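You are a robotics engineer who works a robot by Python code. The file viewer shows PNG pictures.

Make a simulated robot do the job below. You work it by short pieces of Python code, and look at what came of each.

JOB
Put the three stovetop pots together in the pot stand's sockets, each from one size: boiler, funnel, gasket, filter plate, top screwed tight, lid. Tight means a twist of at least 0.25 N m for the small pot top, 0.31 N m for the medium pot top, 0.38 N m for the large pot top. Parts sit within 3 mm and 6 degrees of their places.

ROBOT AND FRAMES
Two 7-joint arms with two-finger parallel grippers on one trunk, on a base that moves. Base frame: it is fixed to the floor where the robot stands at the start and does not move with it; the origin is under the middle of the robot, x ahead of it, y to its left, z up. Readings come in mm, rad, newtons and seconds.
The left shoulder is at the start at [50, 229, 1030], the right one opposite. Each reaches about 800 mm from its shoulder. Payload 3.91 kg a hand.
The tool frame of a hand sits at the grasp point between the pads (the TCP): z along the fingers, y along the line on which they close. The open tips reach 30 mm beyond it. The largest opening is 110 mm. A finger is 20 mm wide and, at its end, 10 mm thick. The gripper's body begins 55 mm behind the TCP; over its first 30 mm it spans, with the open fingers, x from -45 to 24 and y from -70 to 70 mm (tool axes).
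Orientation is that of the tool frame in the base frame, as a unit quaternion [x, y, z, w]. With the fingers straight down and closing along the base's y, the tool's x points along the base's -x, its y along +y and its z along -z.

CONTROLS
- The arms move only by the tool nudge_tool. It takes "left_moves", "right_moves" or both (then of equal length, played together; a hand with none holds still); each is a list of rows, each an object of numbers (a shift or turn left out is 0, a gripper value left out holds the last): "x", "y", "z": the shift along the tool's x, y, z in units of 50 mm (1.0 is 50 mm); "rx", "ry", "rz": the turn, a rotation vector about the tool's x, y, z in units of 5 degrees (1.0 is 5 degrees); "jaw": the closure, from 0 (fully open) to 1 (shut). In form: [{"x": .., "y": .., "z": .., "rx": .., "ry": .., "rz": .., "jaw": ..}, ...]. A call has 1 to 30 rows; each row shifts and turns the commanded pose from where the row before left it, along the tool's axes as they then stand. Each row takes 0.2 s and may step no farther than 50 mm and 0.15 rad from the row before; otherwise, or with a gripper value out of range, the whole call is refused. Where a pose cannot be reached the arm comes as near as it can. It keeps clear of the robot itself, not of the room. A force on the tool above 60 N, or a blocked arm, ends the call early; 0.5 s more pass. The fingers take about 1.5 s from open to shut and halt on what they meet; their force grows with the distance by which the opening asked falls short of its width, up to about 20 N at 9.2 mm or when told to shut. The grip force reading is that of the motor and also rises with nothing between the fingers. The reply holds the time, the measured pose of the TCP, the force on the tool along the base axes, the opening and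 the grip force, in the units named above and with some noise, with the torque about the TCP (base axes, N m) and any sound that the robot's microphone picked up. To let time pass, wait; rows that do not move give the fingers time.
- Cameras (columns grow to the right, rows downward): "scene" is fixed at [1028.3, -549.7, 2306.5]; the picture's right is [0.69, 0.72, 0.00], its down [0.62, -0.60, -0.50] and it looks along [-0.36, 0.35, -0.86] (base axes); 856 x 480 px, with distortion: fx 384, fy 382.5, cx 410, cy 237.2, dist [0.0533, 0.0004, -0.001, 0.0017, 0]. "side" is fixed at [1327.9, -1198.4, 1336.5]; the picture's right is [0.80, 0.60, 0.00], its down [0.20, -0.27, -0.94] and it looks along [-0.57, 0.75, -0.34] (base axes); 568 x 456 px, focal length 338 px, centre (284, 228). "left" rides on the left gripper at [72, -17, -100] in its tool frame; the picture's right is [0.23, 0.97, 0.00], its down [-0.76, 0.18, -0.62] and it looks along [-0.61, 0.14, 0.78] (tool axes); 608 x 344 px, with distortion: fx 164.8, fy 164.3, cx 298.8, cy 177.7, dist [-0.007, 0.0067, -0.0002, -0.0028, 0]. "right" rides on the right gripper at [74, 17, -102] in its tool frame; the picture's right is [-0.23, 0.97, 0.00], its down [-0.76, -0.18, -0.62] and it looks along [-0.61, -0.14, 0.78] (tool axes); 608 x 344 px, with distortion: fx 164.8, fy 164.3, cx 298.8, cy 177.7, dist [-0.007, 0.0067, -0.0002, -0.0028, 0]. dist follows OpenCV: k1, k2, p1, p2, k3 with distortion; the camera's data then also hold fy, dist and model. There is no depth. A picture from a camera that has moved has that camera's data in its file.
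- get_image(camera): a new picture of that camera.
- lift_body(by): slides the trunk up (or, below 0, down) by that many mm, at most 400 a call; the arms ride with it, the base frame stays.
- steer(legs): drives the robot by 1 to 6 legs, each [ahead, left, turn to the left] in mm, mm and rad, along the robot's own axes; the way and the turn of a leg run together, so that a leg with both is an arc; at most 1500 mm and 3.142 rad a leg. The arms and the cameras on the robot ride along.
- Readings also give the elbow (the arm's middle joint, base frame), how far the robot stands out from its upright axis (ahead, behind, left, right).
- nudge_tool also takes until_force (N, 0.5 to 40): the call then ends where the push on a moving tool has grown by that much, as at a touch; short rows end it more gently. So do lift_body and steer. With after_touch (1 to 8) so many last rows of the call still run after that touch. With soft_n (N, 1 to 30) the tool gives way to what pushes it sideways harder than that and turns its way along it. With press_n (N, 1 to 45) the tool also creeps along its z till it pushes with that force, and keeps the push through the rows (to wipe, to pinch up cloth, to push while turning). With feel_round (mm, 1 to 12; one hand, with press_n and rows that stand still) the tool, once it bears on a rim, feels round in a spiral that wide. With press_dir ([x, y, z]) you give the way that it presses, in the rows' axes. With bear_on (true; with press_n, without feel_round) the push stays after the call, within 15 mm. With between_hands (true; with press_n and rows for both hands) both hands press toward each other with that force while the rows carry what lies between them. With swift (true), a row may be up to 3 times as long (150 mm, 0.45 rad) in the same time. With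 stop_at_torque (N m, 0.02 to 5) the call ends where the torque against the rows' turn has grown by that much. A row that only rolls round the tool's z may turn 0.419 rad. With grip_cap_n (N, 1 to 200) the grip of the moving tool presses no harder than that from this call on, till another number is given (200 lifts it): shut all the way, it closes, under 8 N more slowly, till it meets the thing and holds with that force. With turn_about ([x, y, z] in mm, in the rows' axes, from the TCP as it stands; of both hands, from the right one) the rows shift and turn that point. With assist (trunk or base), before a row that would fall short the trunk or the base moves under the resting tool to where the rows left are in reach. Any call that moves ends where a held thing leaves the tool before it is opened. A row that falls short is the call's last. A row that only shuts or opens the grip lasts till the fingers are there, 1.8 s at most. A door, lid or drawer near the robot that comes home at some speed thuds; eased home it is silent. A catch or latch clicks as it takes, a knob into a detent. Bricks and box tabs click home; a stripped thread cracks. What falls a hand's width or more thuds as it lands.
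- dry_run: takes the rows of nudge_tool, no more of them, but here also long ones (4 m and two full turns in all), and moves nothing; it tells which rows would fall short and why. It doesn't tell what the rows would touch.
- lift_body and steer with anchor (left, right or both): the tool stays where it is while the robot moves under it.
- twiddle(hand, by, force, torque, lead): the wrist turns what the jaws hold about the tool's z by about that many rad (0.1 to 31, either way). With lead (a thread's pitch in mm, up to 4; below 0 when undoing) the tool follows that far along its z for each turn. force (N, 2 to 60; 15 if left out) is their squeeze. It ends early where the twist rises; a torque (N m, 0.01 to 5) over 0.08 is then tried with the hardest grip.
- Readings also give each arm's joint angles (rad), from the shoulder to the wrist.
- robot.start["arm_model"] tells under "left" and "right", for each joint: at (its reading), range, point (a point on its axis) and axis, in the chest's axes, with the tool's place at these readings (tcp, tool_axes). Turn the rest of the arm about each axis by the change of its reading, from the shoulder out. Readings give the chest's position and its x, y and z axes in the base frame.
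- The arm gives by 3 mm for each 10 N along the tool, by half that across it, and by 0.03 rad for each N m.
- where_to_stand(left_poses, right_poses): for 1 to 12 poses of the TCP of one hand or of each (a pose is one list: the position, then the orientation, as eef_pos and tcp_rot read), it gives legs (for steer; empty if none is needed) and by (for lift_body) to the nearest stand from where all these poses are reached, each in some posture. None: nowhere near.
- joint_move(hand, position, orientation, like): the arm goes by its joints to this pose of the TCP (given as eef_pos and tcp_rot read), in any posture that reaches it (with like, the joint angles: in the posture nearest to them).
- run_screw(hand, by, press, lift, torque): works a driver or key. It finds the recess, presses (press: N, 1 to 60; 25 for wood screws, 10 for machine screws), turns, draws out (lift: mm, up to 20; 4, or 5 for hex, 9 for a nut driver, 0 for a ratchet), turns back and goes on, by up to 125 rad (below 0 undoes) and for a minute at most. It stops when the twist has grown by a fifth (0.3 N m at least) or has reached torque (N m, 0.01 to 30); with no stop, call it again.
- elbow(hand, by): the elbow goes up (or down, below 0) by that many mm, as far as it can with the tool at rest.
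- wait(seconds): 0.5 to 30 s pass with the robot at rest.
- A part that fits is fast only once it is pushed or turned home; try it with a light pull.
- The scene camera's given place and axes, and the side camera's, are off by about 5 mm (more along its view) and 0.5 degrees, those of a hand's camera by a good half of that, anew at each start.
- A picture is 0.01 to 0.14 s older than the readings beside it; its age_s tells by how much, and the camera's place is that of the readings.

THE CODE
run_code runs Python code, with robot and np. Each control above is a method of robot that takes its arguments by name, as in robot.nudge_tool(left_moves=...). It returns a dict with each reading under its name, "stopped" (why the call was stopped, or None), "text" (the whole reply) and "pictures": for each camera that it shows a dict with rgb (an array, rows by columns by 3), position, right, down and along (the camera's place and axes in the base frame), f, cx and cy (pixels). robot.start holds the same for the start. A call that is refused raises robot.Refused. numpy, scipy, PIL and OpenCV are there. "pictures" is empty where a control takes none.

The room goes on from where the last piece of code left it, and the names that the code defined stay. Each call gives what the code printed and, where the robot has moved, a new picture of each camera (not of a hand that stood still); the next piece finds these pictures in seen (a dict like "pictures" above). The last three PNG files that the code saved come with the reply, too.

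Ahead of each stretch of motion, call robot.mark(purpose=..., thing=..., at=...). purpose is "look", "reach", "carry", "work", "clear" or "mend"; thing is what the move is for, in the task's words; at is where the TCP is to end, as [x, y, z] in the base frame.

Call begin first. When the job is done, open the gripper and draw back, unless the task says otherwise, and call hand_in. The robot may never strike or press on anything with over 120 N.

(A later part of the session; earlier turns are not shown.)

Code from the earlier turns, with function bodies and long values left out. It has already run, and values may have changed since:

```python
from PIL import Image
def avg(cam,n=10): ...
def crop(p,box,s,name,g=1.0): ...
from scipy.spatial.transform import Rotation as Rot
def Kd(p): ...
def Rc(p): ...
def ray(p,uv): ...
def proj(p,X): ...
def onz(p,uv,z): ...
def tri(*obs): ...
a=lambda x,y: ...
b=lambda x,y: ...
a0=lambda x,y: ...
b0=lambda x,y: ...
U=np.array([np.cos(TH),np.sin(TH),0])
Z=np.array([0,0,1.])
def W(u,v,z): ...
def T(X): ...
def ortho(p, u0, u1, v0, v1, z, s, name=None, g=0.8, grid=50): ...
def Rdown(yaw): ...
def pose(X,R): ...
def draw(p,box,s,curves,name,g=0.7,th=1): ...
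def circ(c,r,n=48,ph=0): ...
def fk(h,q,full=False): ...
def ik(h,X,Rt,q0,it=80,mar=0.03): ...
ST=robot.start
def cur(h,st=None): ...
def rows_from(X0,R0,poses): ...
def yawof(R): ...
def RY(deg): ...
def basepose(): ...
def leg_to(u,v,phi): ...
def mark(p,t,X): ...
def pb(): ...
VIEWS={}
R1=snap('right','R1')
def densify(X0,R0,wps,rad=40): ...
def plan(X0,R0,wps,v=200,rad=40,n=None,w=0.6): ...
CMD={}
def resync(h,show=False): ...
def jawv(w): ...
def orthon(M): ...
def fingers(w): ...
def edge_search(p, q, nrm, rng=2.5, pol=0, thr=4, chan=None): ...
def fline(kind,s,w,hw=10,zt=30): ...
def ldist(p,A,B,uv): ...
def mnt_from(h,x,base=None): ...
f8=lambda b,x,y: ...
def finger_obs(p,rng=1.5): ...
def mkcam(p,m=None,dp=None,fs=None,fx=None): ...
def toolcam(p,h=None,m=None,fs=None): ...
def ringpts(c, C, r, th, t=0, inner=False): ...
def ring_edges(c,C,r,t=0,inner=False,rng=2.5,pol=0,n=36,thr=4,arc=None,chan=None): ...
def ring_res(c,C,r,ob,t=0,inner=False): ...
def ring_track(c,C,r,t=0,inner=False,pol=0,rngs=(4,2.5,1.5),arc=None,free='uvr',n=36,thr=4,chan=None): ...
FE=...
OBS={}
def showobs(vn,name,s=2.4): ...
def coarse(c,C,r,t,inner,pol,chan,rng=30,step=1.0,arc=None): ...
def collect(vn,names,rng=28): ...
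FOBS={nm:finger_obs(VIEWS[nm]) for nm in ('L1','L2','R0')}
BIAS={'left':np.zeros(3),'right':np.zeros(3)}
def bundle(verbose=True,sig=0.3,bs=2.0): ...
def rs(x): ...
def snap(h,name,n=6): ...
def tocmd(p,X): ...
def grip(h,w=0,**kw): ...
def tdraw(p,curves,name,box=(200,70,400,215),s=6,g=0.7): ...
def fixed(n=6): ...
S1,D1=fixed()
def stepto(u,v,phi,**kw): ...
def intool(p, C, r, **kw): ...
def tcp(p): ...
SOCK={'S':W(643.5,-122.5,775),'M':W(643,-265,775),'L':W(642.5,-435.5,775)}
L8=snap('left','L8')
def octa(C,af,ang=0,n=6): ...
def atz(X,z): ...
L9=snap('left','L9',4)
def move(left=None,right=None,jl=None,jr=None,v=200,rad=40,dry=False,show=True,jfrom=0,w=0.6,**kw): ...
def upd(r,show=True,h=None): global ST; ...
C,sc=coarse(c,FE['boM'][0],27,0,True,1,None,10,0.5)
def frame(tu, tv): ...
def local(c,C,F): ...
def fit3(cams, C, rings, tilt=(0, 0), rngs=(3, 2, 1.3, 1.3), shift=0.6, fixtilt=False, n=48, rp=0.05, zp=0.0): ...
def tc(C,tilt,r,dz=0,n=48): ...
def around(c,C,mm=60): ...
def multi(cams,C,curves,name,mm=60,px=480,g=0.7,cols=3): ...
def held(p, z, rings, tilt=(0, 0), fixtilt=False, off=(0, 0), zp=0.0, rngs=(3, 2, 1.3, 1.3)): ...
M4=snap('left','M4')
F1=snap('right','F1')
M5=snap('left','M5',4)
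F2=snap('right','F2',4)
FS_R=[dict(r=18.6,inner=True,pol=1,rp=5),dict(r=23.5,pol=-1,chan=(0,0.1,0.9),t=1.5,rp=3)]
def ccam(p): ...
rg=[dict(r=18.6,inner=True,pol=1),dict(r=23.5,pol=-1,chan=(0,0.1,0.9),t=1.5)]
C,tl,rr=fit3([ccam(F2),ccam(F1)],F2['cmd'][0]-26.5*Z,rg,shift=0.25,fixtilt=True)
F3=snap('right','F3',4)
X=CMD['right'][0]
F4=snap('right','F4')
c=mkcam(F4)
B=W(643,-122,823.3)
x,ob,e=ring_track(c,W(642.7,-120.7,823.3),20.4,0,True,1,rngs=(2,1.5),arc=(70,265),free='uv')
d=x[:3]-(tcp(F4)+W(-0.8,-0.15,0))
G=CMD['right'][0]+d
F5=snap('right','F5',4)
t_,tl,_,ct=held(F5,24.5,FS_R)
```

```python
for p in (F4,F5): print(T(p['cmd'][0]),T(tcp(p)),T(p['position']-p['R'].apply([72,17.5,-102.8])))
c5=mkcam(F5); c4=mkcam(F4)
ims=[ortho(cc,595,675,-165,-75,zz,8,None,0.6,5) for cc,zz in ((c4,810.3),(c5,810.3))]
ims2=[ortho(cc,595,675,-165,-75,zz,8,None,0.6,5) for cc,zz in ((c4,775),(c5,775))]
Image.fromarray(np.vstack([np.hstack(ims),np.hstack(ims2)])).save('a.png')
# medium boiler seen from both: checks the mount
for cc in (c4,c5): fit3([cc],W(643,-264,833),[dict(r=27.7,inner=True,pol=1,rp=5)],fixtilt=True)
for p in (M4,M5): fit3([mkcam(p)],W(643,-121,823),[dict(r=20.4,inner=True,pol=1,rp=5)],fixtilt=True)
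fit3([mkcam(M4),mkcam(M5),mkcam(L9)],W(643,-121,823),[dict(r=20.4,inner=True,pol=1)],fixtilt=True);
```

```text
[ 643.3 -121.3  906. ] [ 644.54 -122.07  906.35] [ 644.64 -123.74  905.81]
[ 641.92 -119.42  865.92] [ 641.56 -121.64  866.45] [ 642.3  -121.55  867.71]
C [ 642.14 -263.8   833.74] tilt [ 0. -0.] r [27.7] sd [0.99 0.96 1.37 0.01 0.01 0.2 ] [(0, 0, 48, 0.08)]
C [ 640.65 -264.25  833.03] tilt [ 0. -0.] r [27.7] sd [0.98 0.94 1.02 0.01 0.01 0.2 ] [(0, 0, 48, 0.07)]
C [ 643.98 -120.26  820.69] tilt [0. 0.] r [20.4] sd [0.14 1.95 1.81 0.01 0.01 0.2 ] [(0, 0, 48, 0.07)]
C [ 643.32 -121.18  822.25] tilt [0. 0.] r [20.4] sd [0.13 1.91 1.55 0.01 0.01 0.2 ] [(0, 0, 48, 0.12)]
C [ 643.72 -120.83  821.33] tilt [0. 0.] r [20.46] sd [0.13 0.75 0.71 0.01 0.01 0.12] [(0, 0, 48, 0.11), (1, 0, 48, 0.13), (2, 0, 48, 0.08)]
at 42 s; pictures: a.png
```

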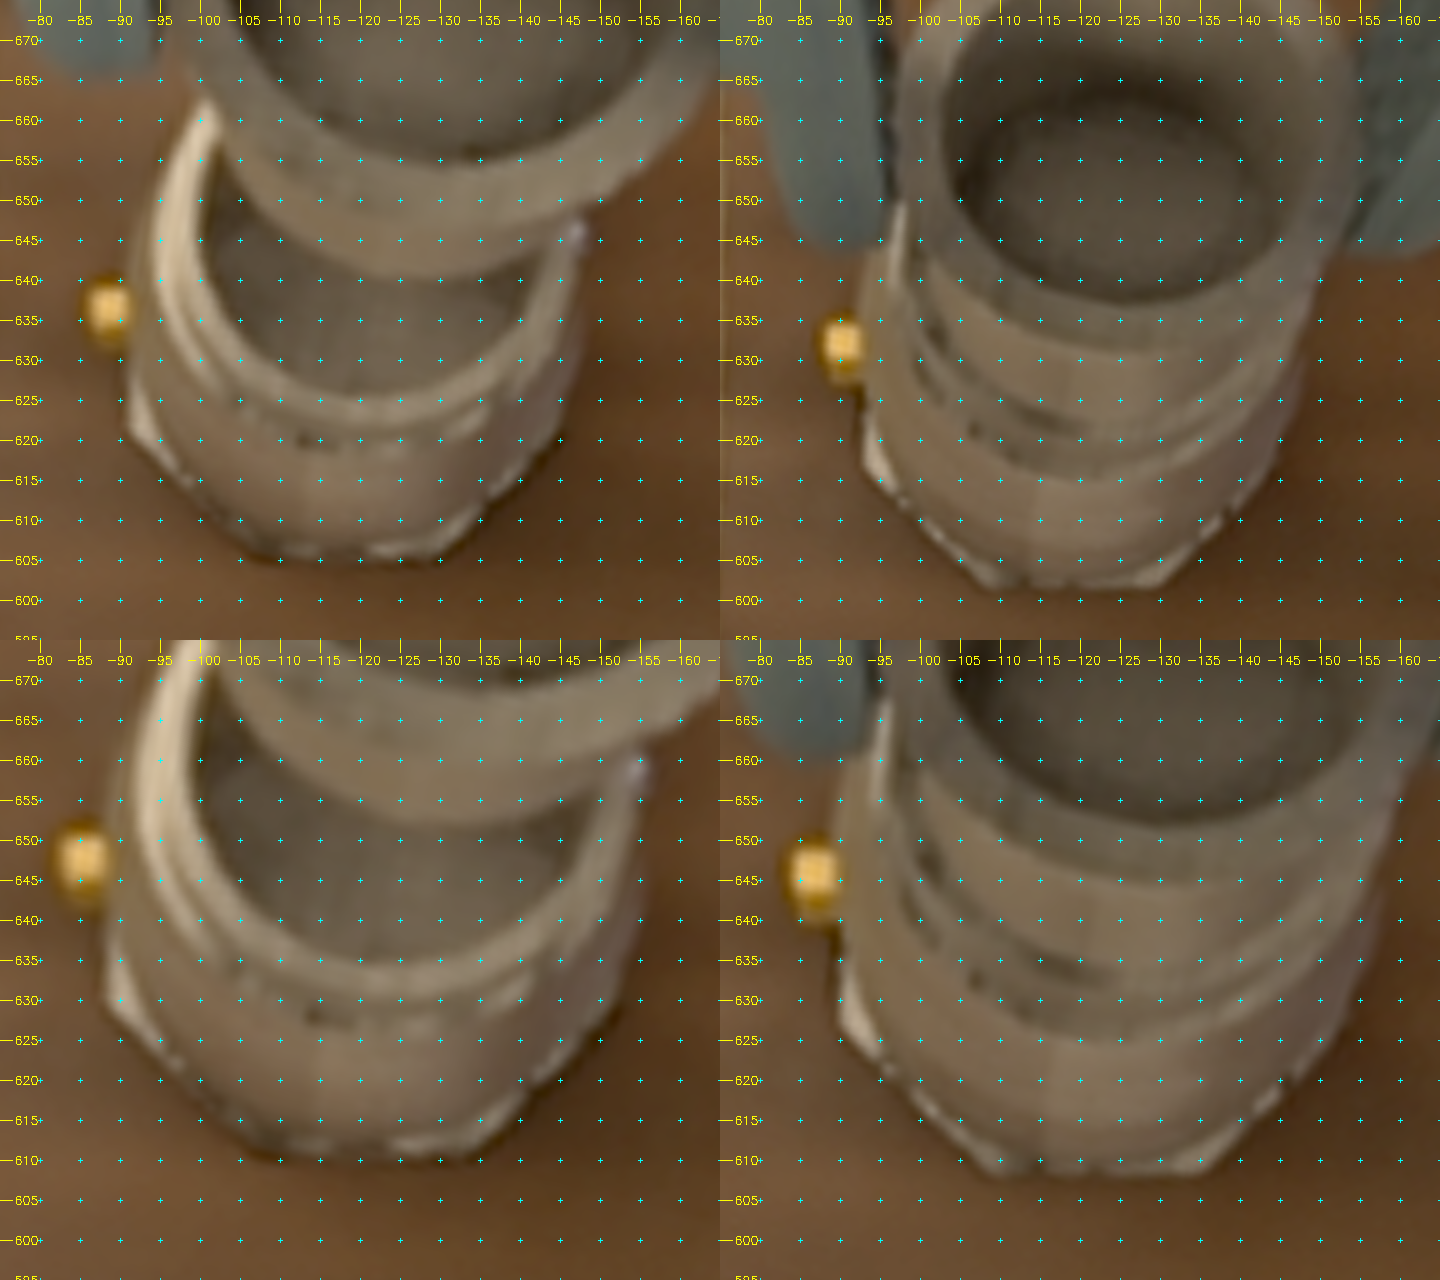

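```python
X=CMD['right'][0]
mark('mend','small funnel',X-13*Z)
move(right=[(X+W(2.0,0.3,0.3),RY(0),0.7),(X+W(2.0,0.3,-4),RY(0),1.5),(X+W(0.7,0.3,-9),RY(0),1.5),(X+W(0.7,0.3,-17),RY(0))],v=10,until_force=3)
F6=snap('right','F6',4); t_,tl,_,ct=held(F6,24.5,FS_R)
multi([ct],W(0,0,-30),[tc(W(*t_),tl,18.6)],'a.png',45,800)
```

```text
t=44.8 stop=stopped in row 10 (right hand): the force on the tool changed by as much as was asked; the commanded pose now lies on the row's line, as far along as the tool got
 right uvz=[ 644.91 -122.21  857.3 ] yaw=-0.3 tilt=[-0.45  0.09] F=[-0.72  0.1  -0.1 ] M=[-0.03 -0.01  0.02] open=45.9 grip=19.9 q=[ 1.2   0.07 -1.62  1.92 -1.94  1.63 -1.28]
  cmd [ 642.84 -119.12  857.7 ]
C [ -0.43  -0.18 -24.16] tilt [5.7  0.23] r [18.6  23.49] sd [0.68 0.16 1.2  0.77 0.64 0.16 0.22] [(0, 0, 43, 0.07), (0, 1, 30, 0.19)]
at 45 s; pictures: scene, right, side, a.png
```

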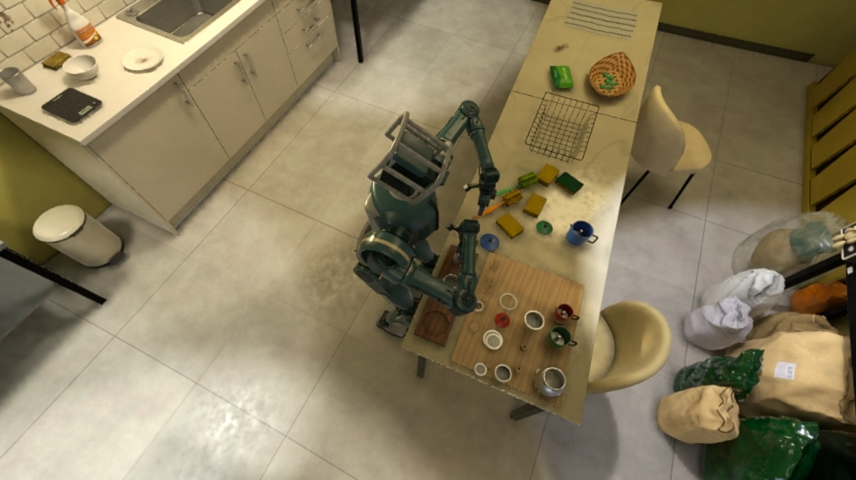

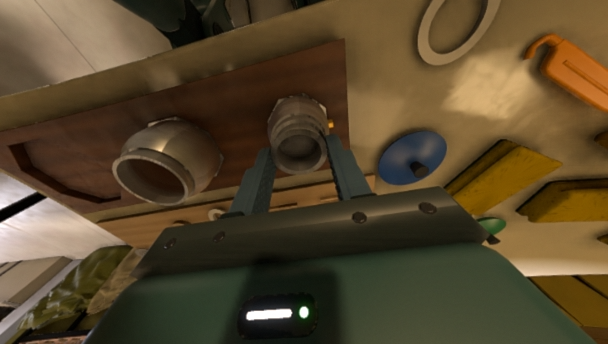

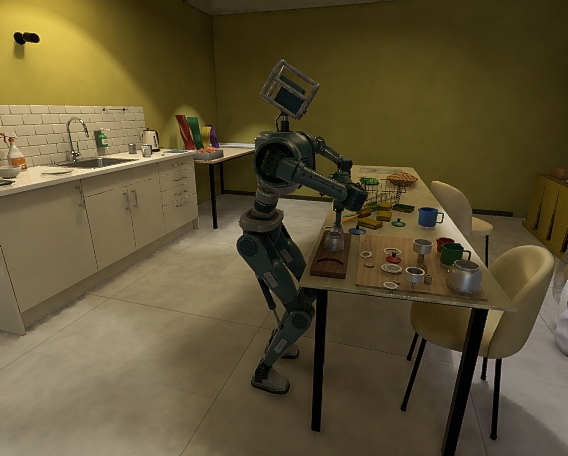

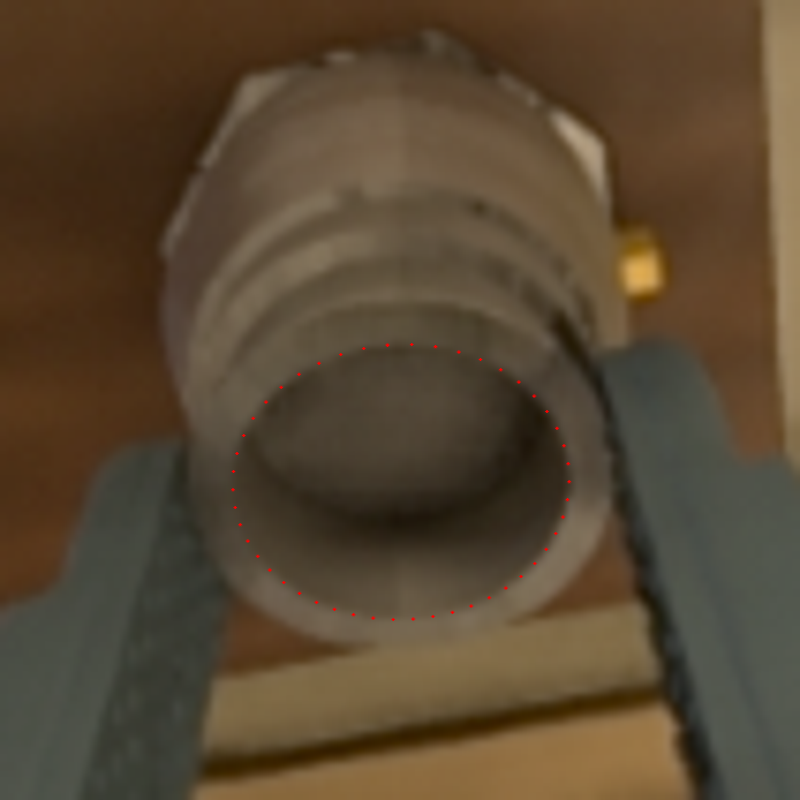

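```python
X,R=CMD['right']; Pv=X-34*Z-1.2*U; F=frame(-5.5,0)
X2=Pv+F.apply(X-Pv); R2=F*R
move(right=[(X2-1*Z,R2,1),(X2-9*Z,R2)],v=12,w=0.15,until_force=3)
F7=snap('right','F7',4); t_,tl,_,ct=held(F7,24.5,FS_R)
multi([ct],W(0,0,-30),[tc(W(*t_),tl,18.6)],'a.png',45,800)
```

```text
t=46.7 stop=stopped in row 7 (right hand): the force on the tool changed by as much as was asked; the commanded pose now lies on the row's line, as far along as the tool got
 right uvz=[ 640.93 -120.58  854.7 ] yaw=0.1 tilt=[ 4.98 -0.22] F=[ 1.2  -0.74  0.6 ] M=[-0.04 -0.04 -0.02] open=45.9 grip=20.3 q=[ 1.21  0.04 -1.67  1.97 -2.03  1.65 -1.21]
  cmd [ 639.58 -119.12  854.68]
C [ -0.16  -0.21 -24.58] tilt [5.19 0.24] r [18.59 23.51] sd [0.67 0.15 1.17 0.61 0.62 0.16 0.22] [(0, 0, 46, 0.08), (0, 1, 46, 0.2)]
at 47 s; pictures: scene, right, side, a.png
```

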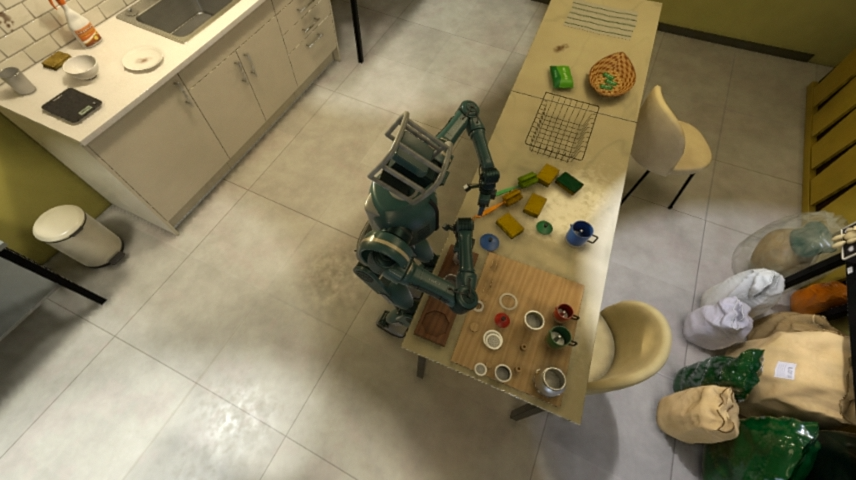

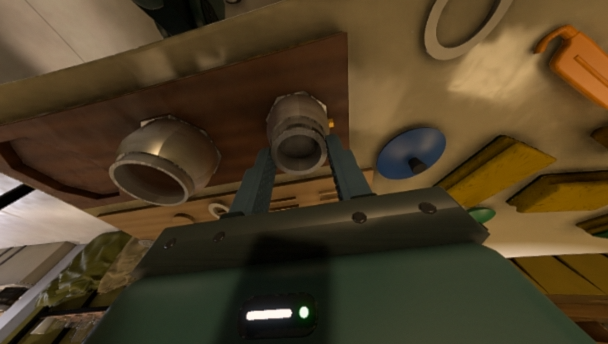

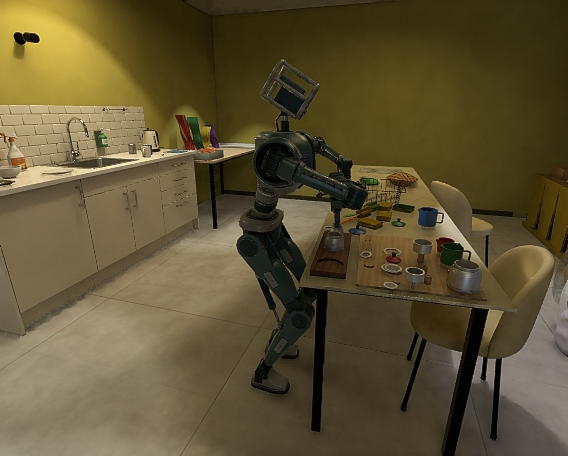

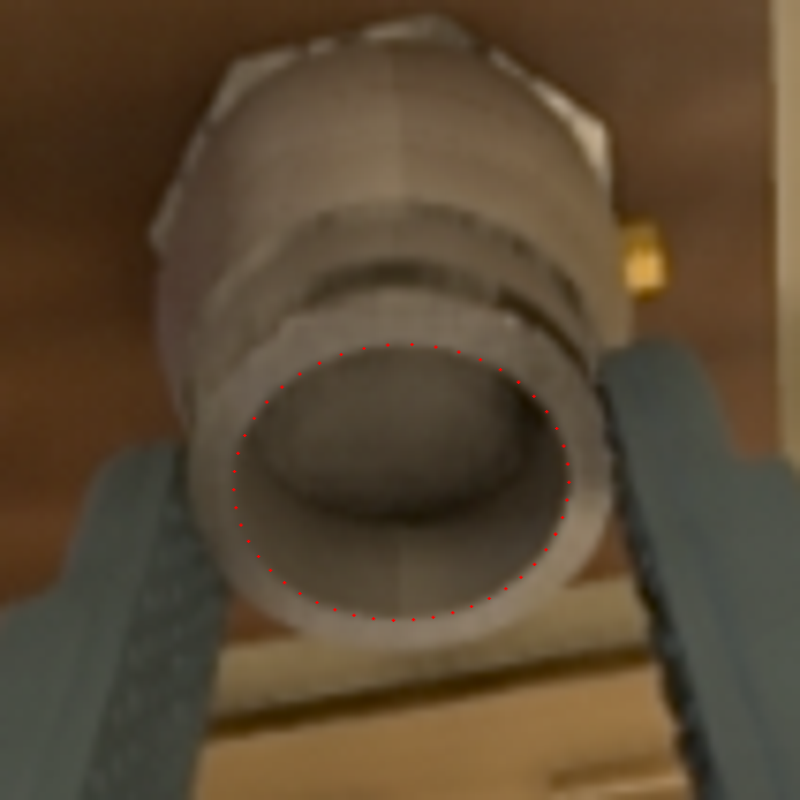

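```python
mark('clear','small funnel',CMD['right'][0]+25*Z)
grip('right',58)
F8=snap('right','F8',6)
C,tl,rr=fit3([mkcam(F8)],W(643,-121,825),FS_R)
C,tl,rr=fit3([mkcam(F8)],W(643,-121,825),FS_R,fixtilt=True)
multi([mkcam(F8)],C-8*Z,[tc(C,tl,18.6),tc(C,tl,23.5),tc(C,tl,24.3,-14.5)],'a.png',45,800)
```

```text
t=47.3 stop=None
 right uvz=[ 640.48 -120.6   854.6 ] yaw=-0.0 tilt=[ 5.36 -0.07] F=[-0.64  0.28  0.  ] M=[-0.01  0.02  0.04] open=58.1 grip=0.0 q=[ 1.21  0.04 -1.67  1.97 -2.03  1.65 -1.21]
C [ 642.37 -121.5   824.46] tilt [ 0.38 -0.37] r [18.64 23.44] sd [0.77 0.18 1.16 0.7  0.66 0.16 0.22] [(0, 0, 48, 0.11), (0, 1, 46, 0.24)]
C [ 642.5  -121.52  824.21] tilt [ 0. -0.] r [18.64 23.45] sd [0.73 0.17 1.09 0.01 0.01 0.16 0.22] [(0, 0, 48, 0.09), (0, 1, 46, 0.26)]
at 47 s; pictures: scene, right, side, a.png
```

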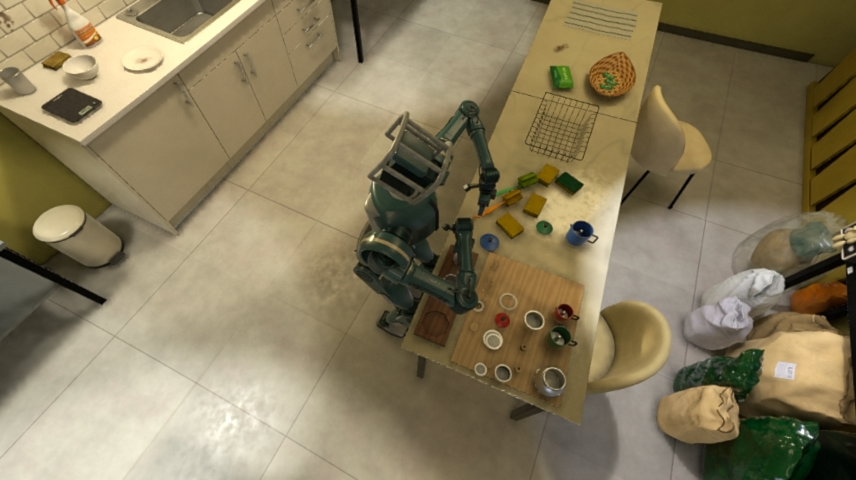

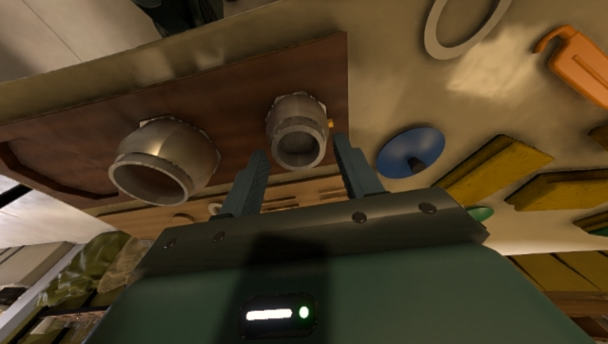

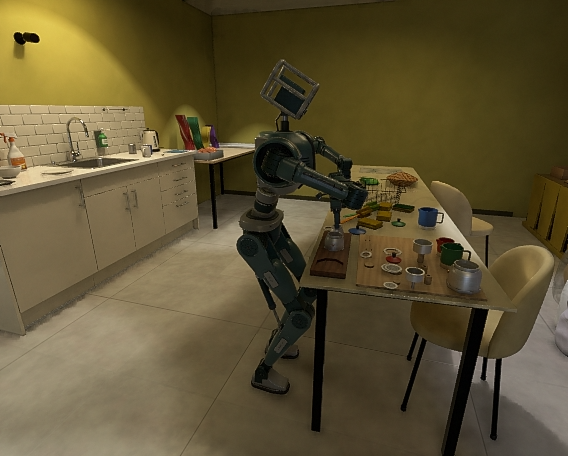

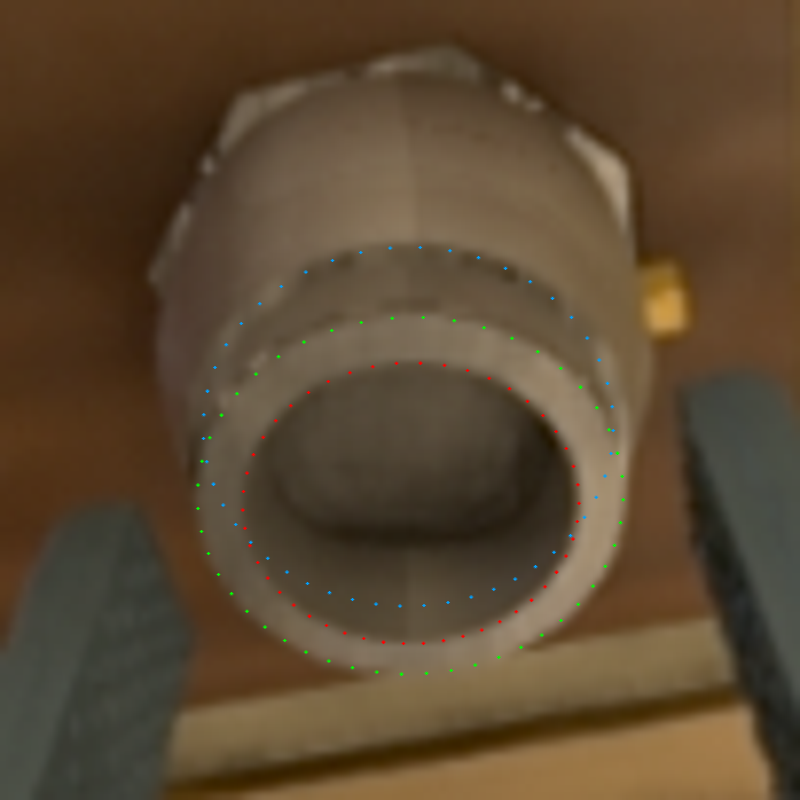

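```python
for k in list(OBS):
    if k[1] in ('boM','gS','plL'): OBS.pop(k)
FE['bS']=[W(643.3,-121,822.5),20.4,0,True,1,None]; FE['bM']=[W(642.5,-264,833.5),27.7,0,True,1,None]; FE['boS2']=[W(952.4,-141.6,818.8),20.4,0,True,1,None]
FE['gLi']=[FE['gL'][0].copy(),28,0,True,1,(0,0.3,0.7)]
groups=[['L3','L4'],['L5','L6','L7'],['L8','L9'],['M1'],['M2'],['M4','M5'],['F1','F2','F3'],['F4','F5','F6','F7','F8']]
CO={'left':np.array([71.2,-14.8,-98.0]),'right':np.array([72.2,17.6,-102.8])}
L9['cmd']=(atz(L8['cmd'][0]+W(644.8,-122.3,0)-atz(tcp(L8),0),843.9),RY(0.5))
for g in groups:
    e=[]
    for n_ in g:
        p=VIEWS[n_]; p.setdefault('X0',p['X'].copy()); e+=[p['X0']-p['cmd'][0],p['position']-p['R'].apply(CO[p['h']])-p['cmd'][0]]
    off=np.mean(e,0); print(g,T(off),np.std(e,0))
    for n_ in g: VIEWS[n_]['X']=VIEWS[n_]['cmd'][0]+off
V2={'L3':['gL','lidR','lidG'],'L5':['gL','boS2','lidG'],'L6':['gL','boS2','lidG'],'L8':['gM'],'L9':['gM'],'M1':['lidG'],'M4':['bS','gM','lidB'],'M5':['bS','gM'],
'F1':['fS','lidR','gL'],'F2':['fS','lidR'],'F4':['bM','lidB'],'F5':['bM','lidB'],'F6':['bM','lidB'],'F7':['bM','lidB']}
for vn in V2: collect(vn,V2[vn],6)
for nm in ('M1','F1','F4','L5'): FOBS[nm]=finger_obs(VIEWS[nm]) if nm!='F4' else []
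FOBS.pop('F4')
bundle()
```

```text
['L3', 'L4'] [1.04 0.29 1.01] [0.19 0.29 1.56]
['L5', 'L6', 'L7'] [ 0.96 -1.25  0.98] [0.64 0.33 1.41]
['L8', 'L9'] [ 1.19 -1.78  1.17] [0.72 0.53 1.12]
['M1'] [ 1.89 -0.62  1.7 ] [0.1  0.25 0.7 ]
['M2'] [ 1.28 -1.35  1.98] [0.63 0.74 1.4 ]
['M4', 'M5'] [ 1.14 -2.38  1.8 ] [1.14 0.98 1.72]
['F1', 'F2', 'F3'] [-0.46 -1.86  0.31] [1.   0.57 0.72]
['F4', 'F5', 'F6', 'F7', 'F8'] [ 0.52 -1.89  0.08] [1.18 0.72 0.63]
L3 gL [ 889.14 -227.47  765.4 ] 37.22 36 0.17 1.0
L3 lidR [ 887.3  -317.57  765.71] 31.24 25 0.33 0.78
L3 lidG [948.71 195.   754.44] 38.64 23 0.29 0.95
L5 gL [ 890.09 -227.09  765.4 ] 37.37 27 0.11 0.79
L5 boS2 [ 952.88 -141.1   818.8 ] 20.56 33 0.11 0.84
L5 lidG [947.85 196.25 754.44] 38.82 23 0.32 0.94
L6 gL [ 889.39 -228.45  765.4 ] 37.46 25 0.12 0.75
L6 boS2 [ 952.39 -142.13  818.8 ] 20.66 33 0.14 0.79
L6 lidG [947.42 195.9  754.44] 38.38 24 0.23 0.92
L8 gM [591.08  34.06 755.43] 29.75 32 0.26 0.81
L9 gM [591.47  34.06 755.43] 29.62 31 0.27 0.69
M1 lidG [948.86 195.66 754.44] 38.43 35 0.31 0.98
M4 bS [ 643.49 -122.83  822.5 ] 20.24 36 0.1 1.0
M4 gM [590.98  32.71 755.43] 29.27 33 0.33 0.96
M4 lidB [733.73  17.77 755.89] 45.52 28 0.31 0.96
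M5 bS [ 645.02 -120.64  822.5 ] 20.63 36 0.13 1.0
M5 gM [591.86  36.12 755.43] 29.49 30 0.28 0.97
F1 fS [ 792.32 -513.39  810.21] 18.81 36 0.08 0.9
F1 lidR [ 886.95 -317.19  765.71] 31.58 30 0.34 0.9
F1 gL [ 889.87 -228.22  765.4 ] 36.01 21 0.25 0.84
F2 fS [ 792.45 -513.37  810.21] 18.74 33 0.12 0.7
F2 lidR [ 887.2  -317.29  765.71] 31.37 25 0.28 0.83
F4 bM [ 641.08 -265.42  833.5 ] 27.79 36 0.12 0.99
F4 lidB [734.1   20.46 755.89] 45.27 32 0.24 0.98
F5 bM [ 640.81 -263.49  833.5 ] 27.62 36 0.1 0.98
F5 lidB [732.64  19.85 755.89] 45.13 33 0.24 0.96
F6 bM [ 641.37 -265.02  833.5 ] 27.92 36 0.12 0.98
F6 lidB [733.47  20.99 755.89] 45.34 34 0.24 0.96
F7 bM [ 642.78 -265.98  833.5 ] 27.94 36 0.14 0.98
F7 lidB [734.31  20.6  755.89] 45.58 34 0.28 0.95
cost 160.0 left [ 4.26  1.21 -7.61 -0.09 -0.05  0.07] [0.52 0.26 0.81 0.08 0.1  0.08] 
right [-4.5  -1.22  5.7  -0.17 -0.14  0.19] [0.54 0.29 0.77 0.09 0.11 0.09] 
f% [0.13 0.1 ] [0.26 0.31] scene [-2.69  3.   -8.67 -0.13 -0.45 -0.01] fing [ 9.44 29.98  0.62] bias [-0.24 -0.4  -0.38  0.41  0.22  0.92]
F1 [ 0.13  0.18 -0.28 -0.03 -0.01  0.07]
F2 [-0.07  0.04 -0.   -0.05  0.02  0.07]
F4 [ 0.2   0.52 -0.59 -0.    0.    0.06]
F5 [ 0.17 -0.05  1.14 -0.01 -0.03 -0.01]
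F6 [ 0.39 -0.15 -0.13 -0.04 -0.02 -0.02]
F7 [-0.48 -0.14 -0.27 -0.    0.   -0.05]
L0 [ 0.1  -0.01  0.06  0.01 -0.03 -0.01]
L1 [ 0.02  0.41  0.17  0.04 -0.04  0.07]
L2 [-0.21  0.25 -0.05 -0.04  0.02  0.03]
L3 [ 0.33 -0.14  0.   -0.05  0.01  0.08]
L5 [ 0.02 -0.7   0.04 -0.08 -0.03 -0.12]
L6 [ 0.19  0.53 -0.42 -0.04 -0.05 -0.09]
L8 [-0.08  0.24  0.14  0.06  0.03 -0.01]
L9 [-0.29  0.12  0.18  0.05  0.05  0.02]
M1 [-0.09 -0.43 -0.39 -0.13 -0.    0.02]
M4 [0.14 0.01 0.65 0.15 0.03 0.  ]
M5 [-0.15 -0.32 -0.4  -0.04 -0.01  0.05]
R0 [ 0.12 -0.04 -0.05 -0.01  0.04 -0.01]
R1 [-0.44 -0.35  0.28  0.13  0.01 -0.05]
bM [ 641.81 -262.9   836.24] 27.56 [2.47 2.33 2.54 0.44]
bS [ 641.74 -124.18  825.  ] 20.25 [1.5  5.19 4.62 0.61]
boS [ 885.46 -124.98  818.98] 20.33 [1.52 1.47 1.86 0.25]
boS2 [ 952.55 -141.68  816.8 ] 20.92 [2.47 2.06 4.58 0.67]
fS [ 792.92 -513.12  811.5 ] 18.58 [1.56 1.47 1.95 0.21]
gL [ 888.61 -227.99  765.63] 37.34 [1.49 1.45 1.67 0.14]
gM [589.98  34.44 755.58] 29.82 [1.49 1.51 1.66 0.14]
lidB [734.37  20.82 755.72] 45.09 [1.5  1.5  1.67 0.18]
lidG [946.52 193.75 755.12] 37.97 [1.57 1.8  1.82 0.2 ]
lidR [ 886.5  -317.62  766.35] 31.01 [1.49 1.45 1.66 0.13]
{('R1', 'lidG'): 0.76, ('F1', 'gL'): 0.97}
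at 47 s; pictures: none, as the robot has not moved
```

```python
CO={'left':np.array([71.5,-15,-99.3]),'right':np.array([72.2,17.6,-102.8])}
def snap(h,name,n=6):
    p=avg(h,n); X,R=cur(h); X=0.5*(X+p['position']-R.apply(CO[h]))
    Rm=CMD[h][1]*Rot.from_rotvec((CMD[h][1].inv()*R).as_rotvec()*0.85)
    p.update(X=X,R=Rm,h=h,open=ST[h+'_opening'],cmd=CMD[h],dp=np.r_[BIAS[h],0,0,0]); VIEWS[name]=p; return p
X,R=CMD['right']; G=W(937,-528.5,877)
mark('reach','medium funnel',G)
move(right=[(X+50*Z,R,30),(W(790,-330,905),RY(-8),120),(G+12*Z,RY(-15),12),(G,RY(-15))],jr=80,jl=76,jfrom=1,
     left=[(W(600,50,850),RY(5),40),(W(589,35.5,812),RY(5))],v=220)
FM1=snap('right','FM1'); GM1=snap('left','GM1')
rg=[dict(r=25.8,inner=True,pol=1),dict(r=30.6,pol=-1,chan=(0,0.1,0.9),t=1.5)]
C,sc=coarse(mkcam(FM1),W(937,-530,822.5),25.8,0,True,1,None,10,0.5); print(T(C),sc)
C,tl,rr=fit3([mkcam(FM1),mkcam(R1)],C,rg,rngs=(4,3,2,1.3))
multi([mkcam(FM1),mkcam(R1),mkcam(S1),mkcam(D1)],C-15*Z,[tc(C,tl,rr[0]),tc(C,tl,rr[1]),tc(C,tl,27.2,-23)],'a.png',55,600,cols=2)
```

```text
DRY 15 left hand would fall short: row 6, 7, 9 (row 6: joint 4 at its end (1 is at the shoulder); short by 9.0 mm and 0.0 rad; the last pose is in reach with the trunk moved by 50.0 mm; with assist the robot looks for a place from which the rows are in reach)
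Traceback (most recent call last):
  File "code38", line 9, in <module>
    move(right=[(X+50*Z,R,30),(W(790,-330,905),RY(-8),120),(G+12*Z,RY(-15),12),(G,RY(-15))],jr=80,jl=76,jfrom=1,
    ~~~~^^^^^^^^^^^^^^^^^^^^^^^^^^^^^^^^^^^^^^^^^^^^^^^^^^^^^^^^^^^^^^^^^^^^^^^^^^^^^^^^^^^^^^^^^^^^^^^^^^^^^^^^
  File "code24", line 16, in move
    if not dry: raise RuntimeError('not in reach')
                ^^^^^^^^^^^^^^^^^^^^^^^^^^^^^^^^^^
RuntimeError: not in reach
at 47 s; pictures: scene, side
```

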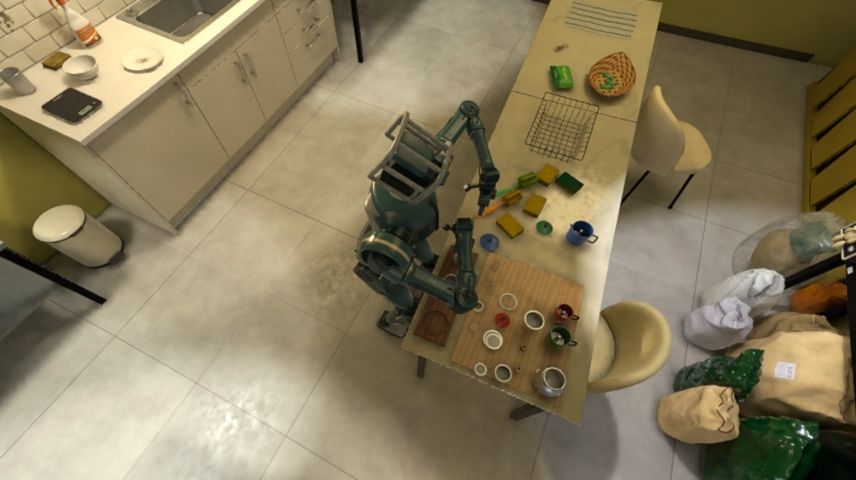

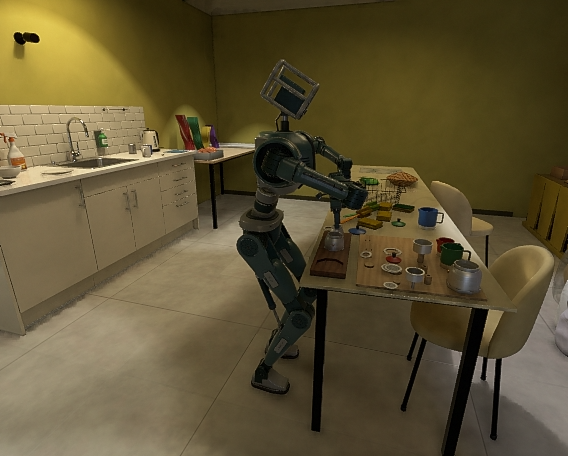

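```python
X,R=CMD['right']; G=W(937,-528.5,877)
move(right=[(X+50*Z,R,30),(W(790,-330,905),RY(-8),120),(G+12*Z,RY(-15),12),(G,RY(-15))],jr=80,jl=76,jfrom=1,
     left=[(W(625,70,820),RY(5),40),(W(589.5,35.5,801),RY(5))],v=220)
FM1=snap('right','FM1'); GM1=snap('left','GM1')
rg=[dict(r=25.8,inner=True,pol=1),dict(r=30.6,pol=-1,chan=(0,0.1,0.9),t=1.5)]
C,sc=coarse(mkcam(FM1),W(937,-530,822.5),25.8,0,True,1,None,10,0.5); print(T(C),sc)
C,tl,rr=fit3([mkcam(FM1),mkcam(R1)],C,rg,rngs=(4,3,2,1.3))
multi([mkcam(FM1),mkcam(R1),mkcam(S1),mkcam(D1)],C-15*Z,[tc(C,tl,rr[0]),tc(C,tl,rr[1]),tc(C,tl,27.2,-23)],'a.png',55,600,cols=2)
```

```text
t=50.8 stop=None
 left uvz=[589.25  34.15 800.7 ] yaw=5.0 tilt=[-0.04 -0.23] F=[-0.87  1.25  0.1 ] M=[-0.01  0.02  0.03] open=75.6 grip=0.1 q=[ 1.19  1.13 -1.97  2.5  -2.29  1.28 -1.55]
 right uvz=[ 936.44 -529.49  875.5 ] yaw=-15.0 tilt=[-0.33 -0.25] F=[ 0.37 -0.16  0.  ] M=[-0.01 -0.03  0.03] open=79.8 grip=0.1 q=[ 1.32  0.78 -1.42  1.15 -1.72  1.49 -2.51]
  err left [-0.25 -1.35 -0.3 ]
  err right [-0.56 -0.99 -1.5 ]
[ 935.5 -530.   822.5] 0.9717024170551432
C [ 934.69 -529.35  824.69] tilt [-0.42  0.61] r [25.29 30.1 ] sd [0.66 0.11 1.39 0.84 0.84 0.26 0.32] [(0, 0, 48, 0.07), (0, 1, 26, 0.14), (1, 0, 48, 0.17), (1, 1, 9, 0.24)]
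at 51 s; pictures: scene, right, left, side, a.png
```

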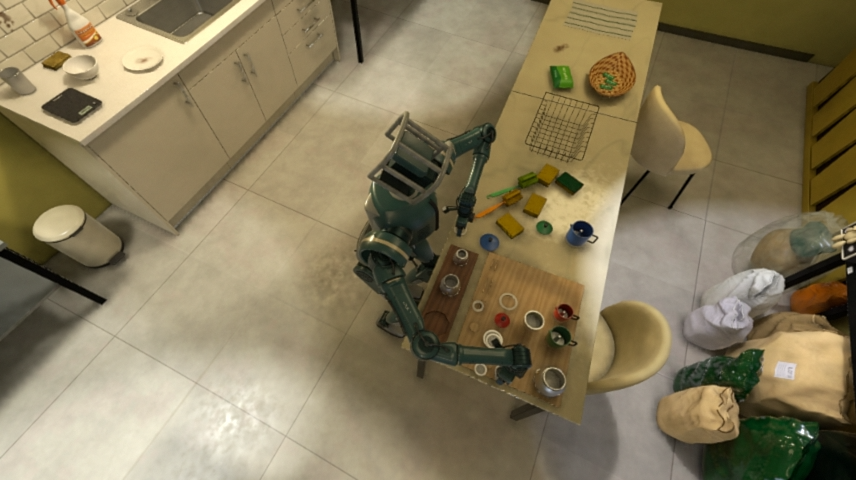

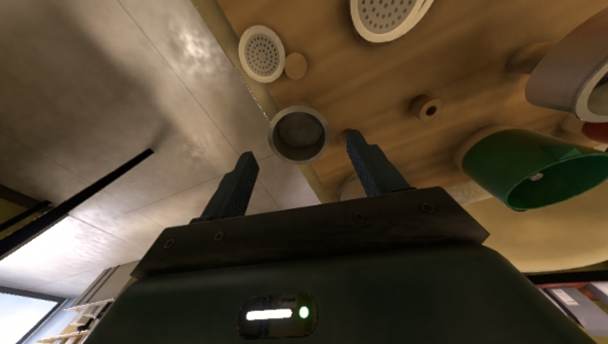

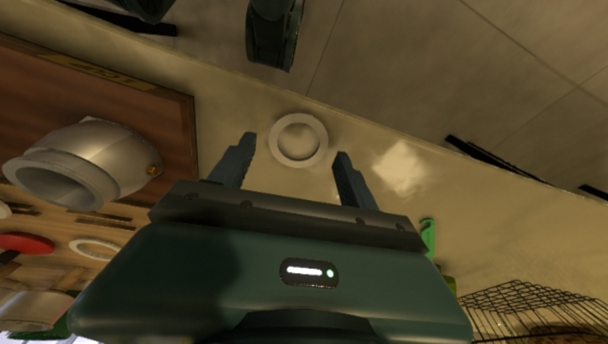

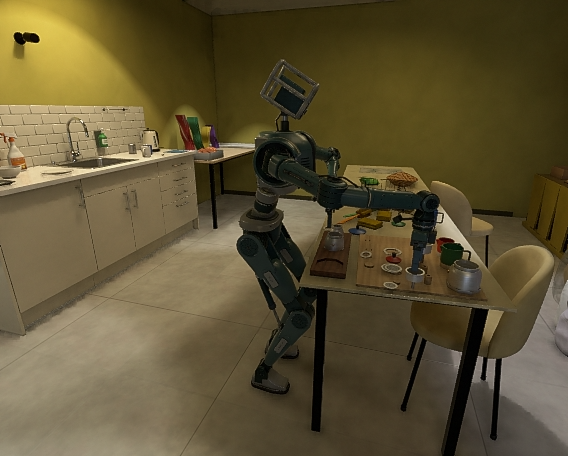

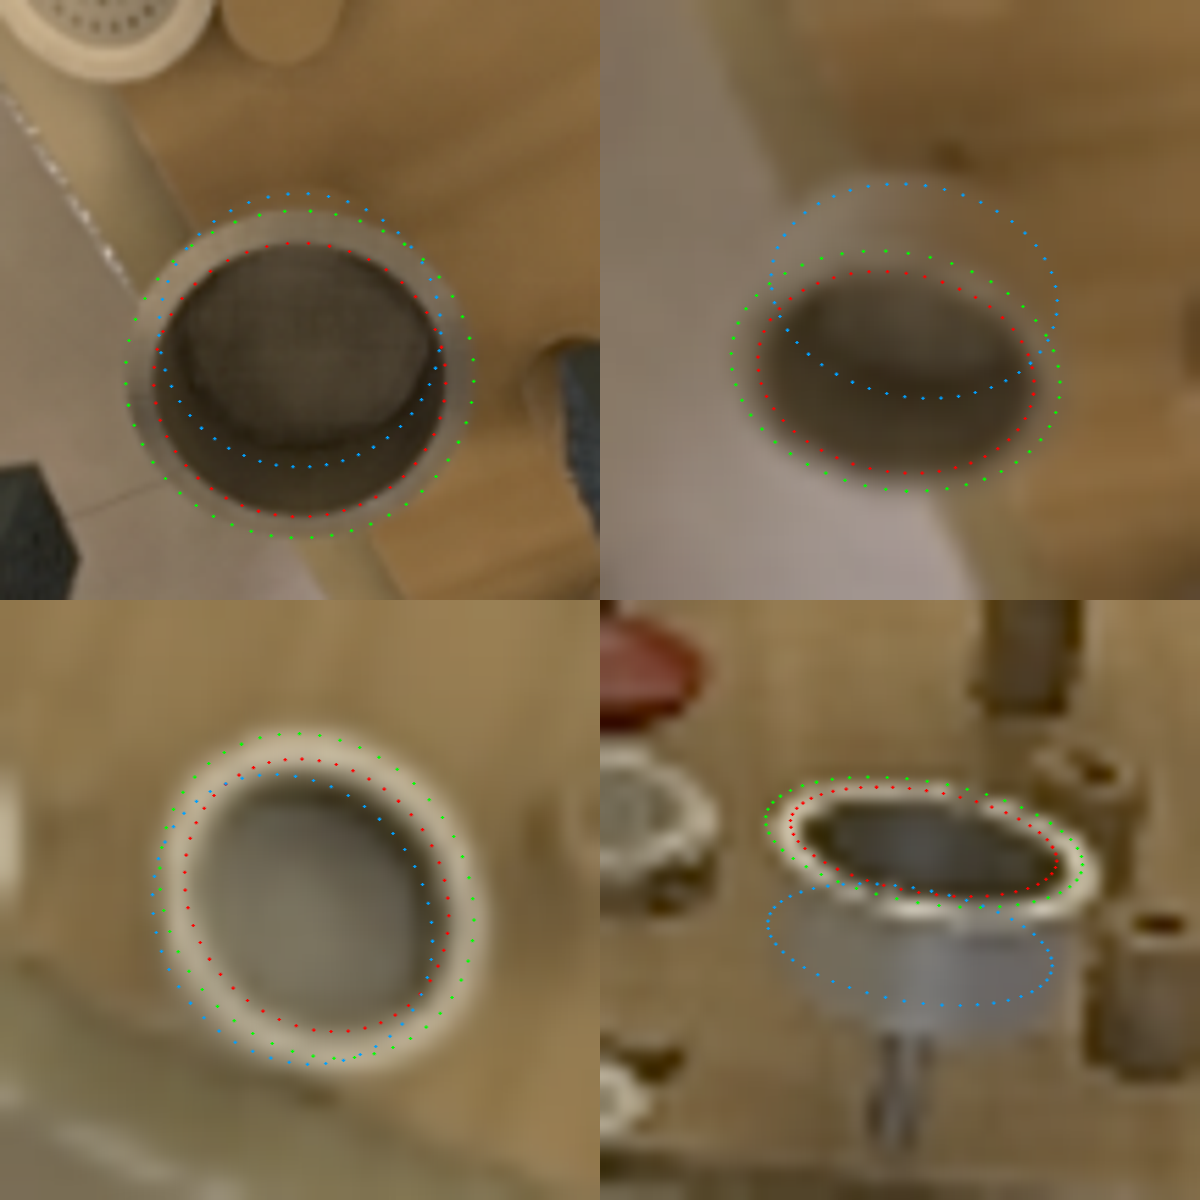

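```python
FM_R=[dict(r=25.65,inner=True,pol=1,rp=6),dict(r=30.5,pol=-1,chan=(0,0.1,0.9),t=1.5,rp=3)]
C,tl,rr=fit3([mkcam(FM1)],C,FM_R,fixtilt=True,tilt=(0,0))
G=tocmd(FM1,C+24.3*Z); mark('reach','medium funnel',G)
move(right=[(G+14*Z,RY(-15),8),(G,RY(-15))],jr=69,v=60)
FM2=snap('right','FM2',4); t_,_,_,c=held(FM2,24.3,FM_R,fixtilt=True)
if np.hypot(*t_[:2])<1.6 and abs(t_[2]+24.3)<2:
    grip('right',0); FM3=snap('right','FM3',4); t_,tl,_,c=held(FM3,24.3,FM_R)
multi([c],W(0,0,-26),[circ(W(*t_),25.65),circ(W(*t_),30.5),circ(W(*t_)-26.5*Z,27)],'a.png',50,700)
```

```text
C [ 935.46 -529.79  822.8 ] tilt [0. 0.] r [25.65 30.49] sd [0.42 0.1  0.92 0.01 0.01 0.15 0.2 ] [(0, 0, 48, 0.07), (0, 1, 26, 0.13)]
t=51.9 stop=None
 right uvz=[ 936.01 -531.48  847.2 ] yaw=-15.1 tilt=[-0.37 -0.36] F=[-0.88  0.49 -0.3 ] M=[-0.03 -0.01 -0.02] open=68.9 grip=0.0 q=[ 1.28  0.76 -1.43  1.11 -1.74  1.43 -2.53]
  err right [ 0.16 -2.65 -0.34]
C [ -0.54   1.07 -24.74] tilt [-0. -0.] r [25.71 30.31] sd [0.42 0.13 0.75 0.01 0.01 0.15 0.2 ] [(0, 0, 41, 0.08), (0, 1, 17, 0.11)]
t=52.8 stop=None
 right uvz=[ 935.85 -531.09  847.1 ] yaw=-15.0 tilt=[-0.08 -0.22] F=[-0.92  0.4   0.3 ] M=[ 0.03  0.01 -0.03] open=60.1 grip=19.5 q=[ 1.28  0.76 -1.43  1.11 -1.74  1.43 -2.53]
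C [ -0.83  -0.05 -23.83] tilt [ 0.77 -0.42] r [25.68 30.4 ] sd [0.49 0.13 0.91 0.8  0.67 0.15 0.2 ] [(0, 0, 39, 0.09), (0, 1, 17, 0.16)]
at 53 s; pictures: scene, right, side, a.png
```

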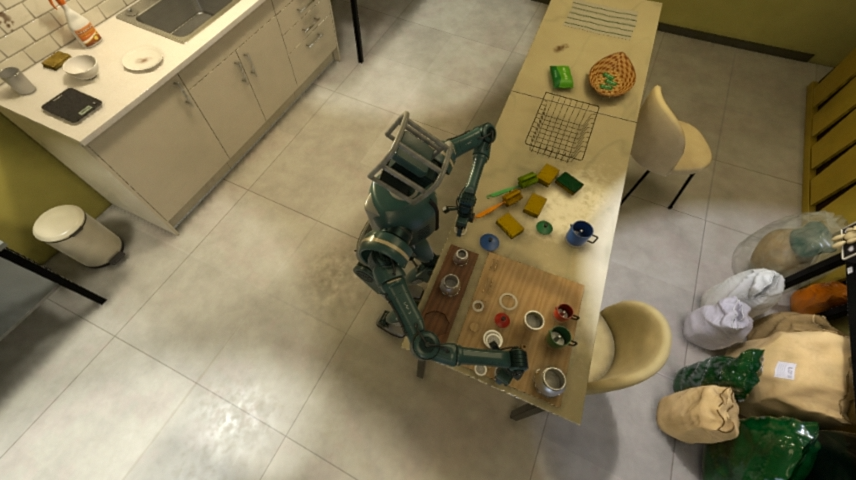

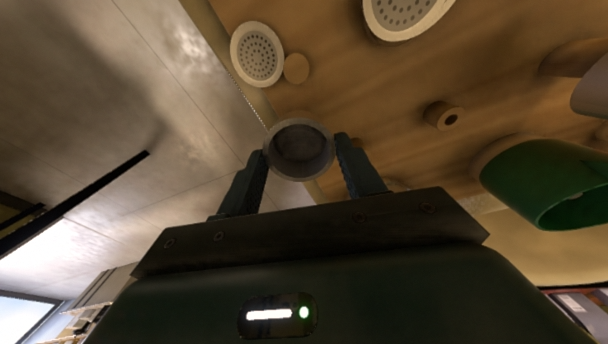

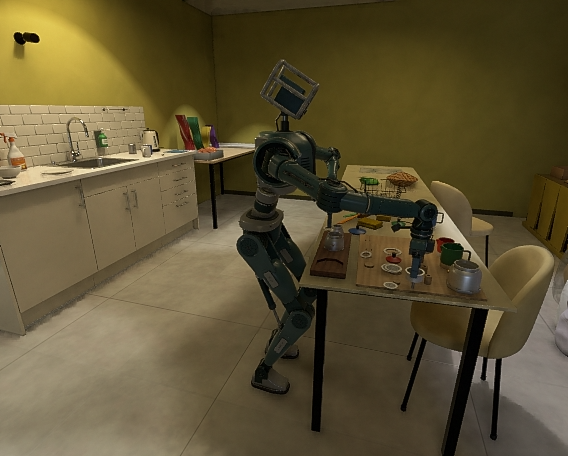

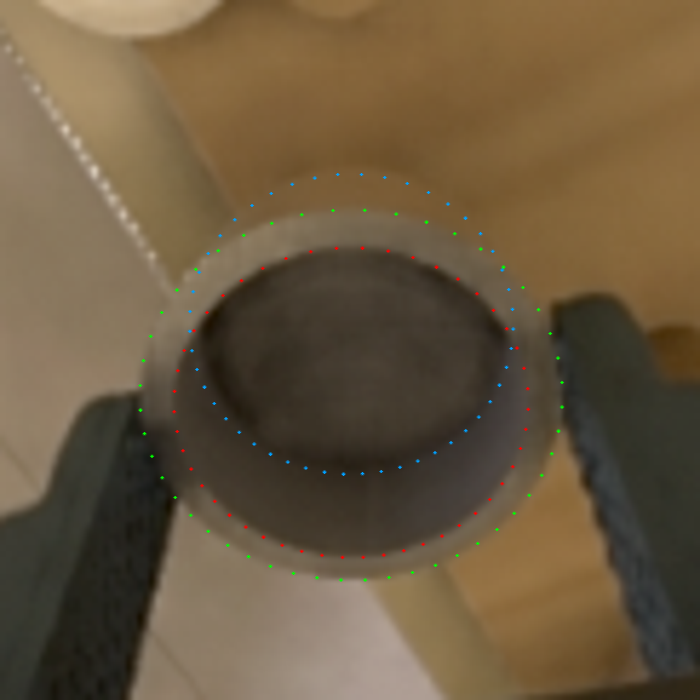

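```python
X=CMD['right'][0]; G=W(642.5,-262.5,927)
mark('carry','medium funnel',W(643,-264,864))
move(right=[(X+65*Z,RY(-15),45),(W(700,-320,940),RY(-3),60),(G+6*Z,RY(0),8),(G,RY(0))],v=200)
FM4=snap('right','FM4'); t_,tl,_,ct=held(FM4,24.3,FM_R)
c=mkcam(FM4); print(T(tcp(FM4)))
x,ob,e=ring_track(c,W(642.5,-264,834),27.6,0,True,1,rngs=(3,2,1.5),arc=(75,265),free='uv'); print(T(x[:3]),e,len(ob[0]))
print(ring_track(c,x[:3],27.6,0,True,1,rngs=(2,1.5),arc=(75,265),free='uvr')[0][3])
Bm=x[:3]; P_=tcp(FM4)+(FM4['R']*RY(0).inv()).apply(W(*t_)); print('flange',T(P_))
draw(c,(235,60,365,200),7,[circ(Bm,27.6),circ(Bm,31),circ(Bm-13*Z,31.3),tc(P_,tl,27,-26.5),tc(P_,tl,30.5)],'b.png',0.6);
```

```text
t=55.8 stop=None
 right uvz=[ 642.99 -264.98  927.9 ] yaw=-0.3 tilt=[-0.22  0.05] F=[ 0.93 -0.62 -0.4 ] M=[ 0.01 -0.04  0.01] open=60.1 grip=19.9 q=[ 1.32  0.56 -1.48  2.37 -1.75  1.69 -1.35]
  err right [ 0.49 -2.48  0.9 ]
C [ -0.58  -0.18 -24.45] tilt [-0.24 -0.59] r [25.63 30.57] sd [0.44 0.12 0.81 0.66 0.61 0.15 0.2 ] [(0, 0, 44, 0.06), (0, 1, 29, 0.14)]
[ 642.88 -265.61  928.67]
[ 642.31 -264.82  834.  ] 0.18930938370345743 32
28.143873855816025
flange [ 642.21 -265.77  904.23]
at 56 s; pictures: scene, right, side, b.png
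```

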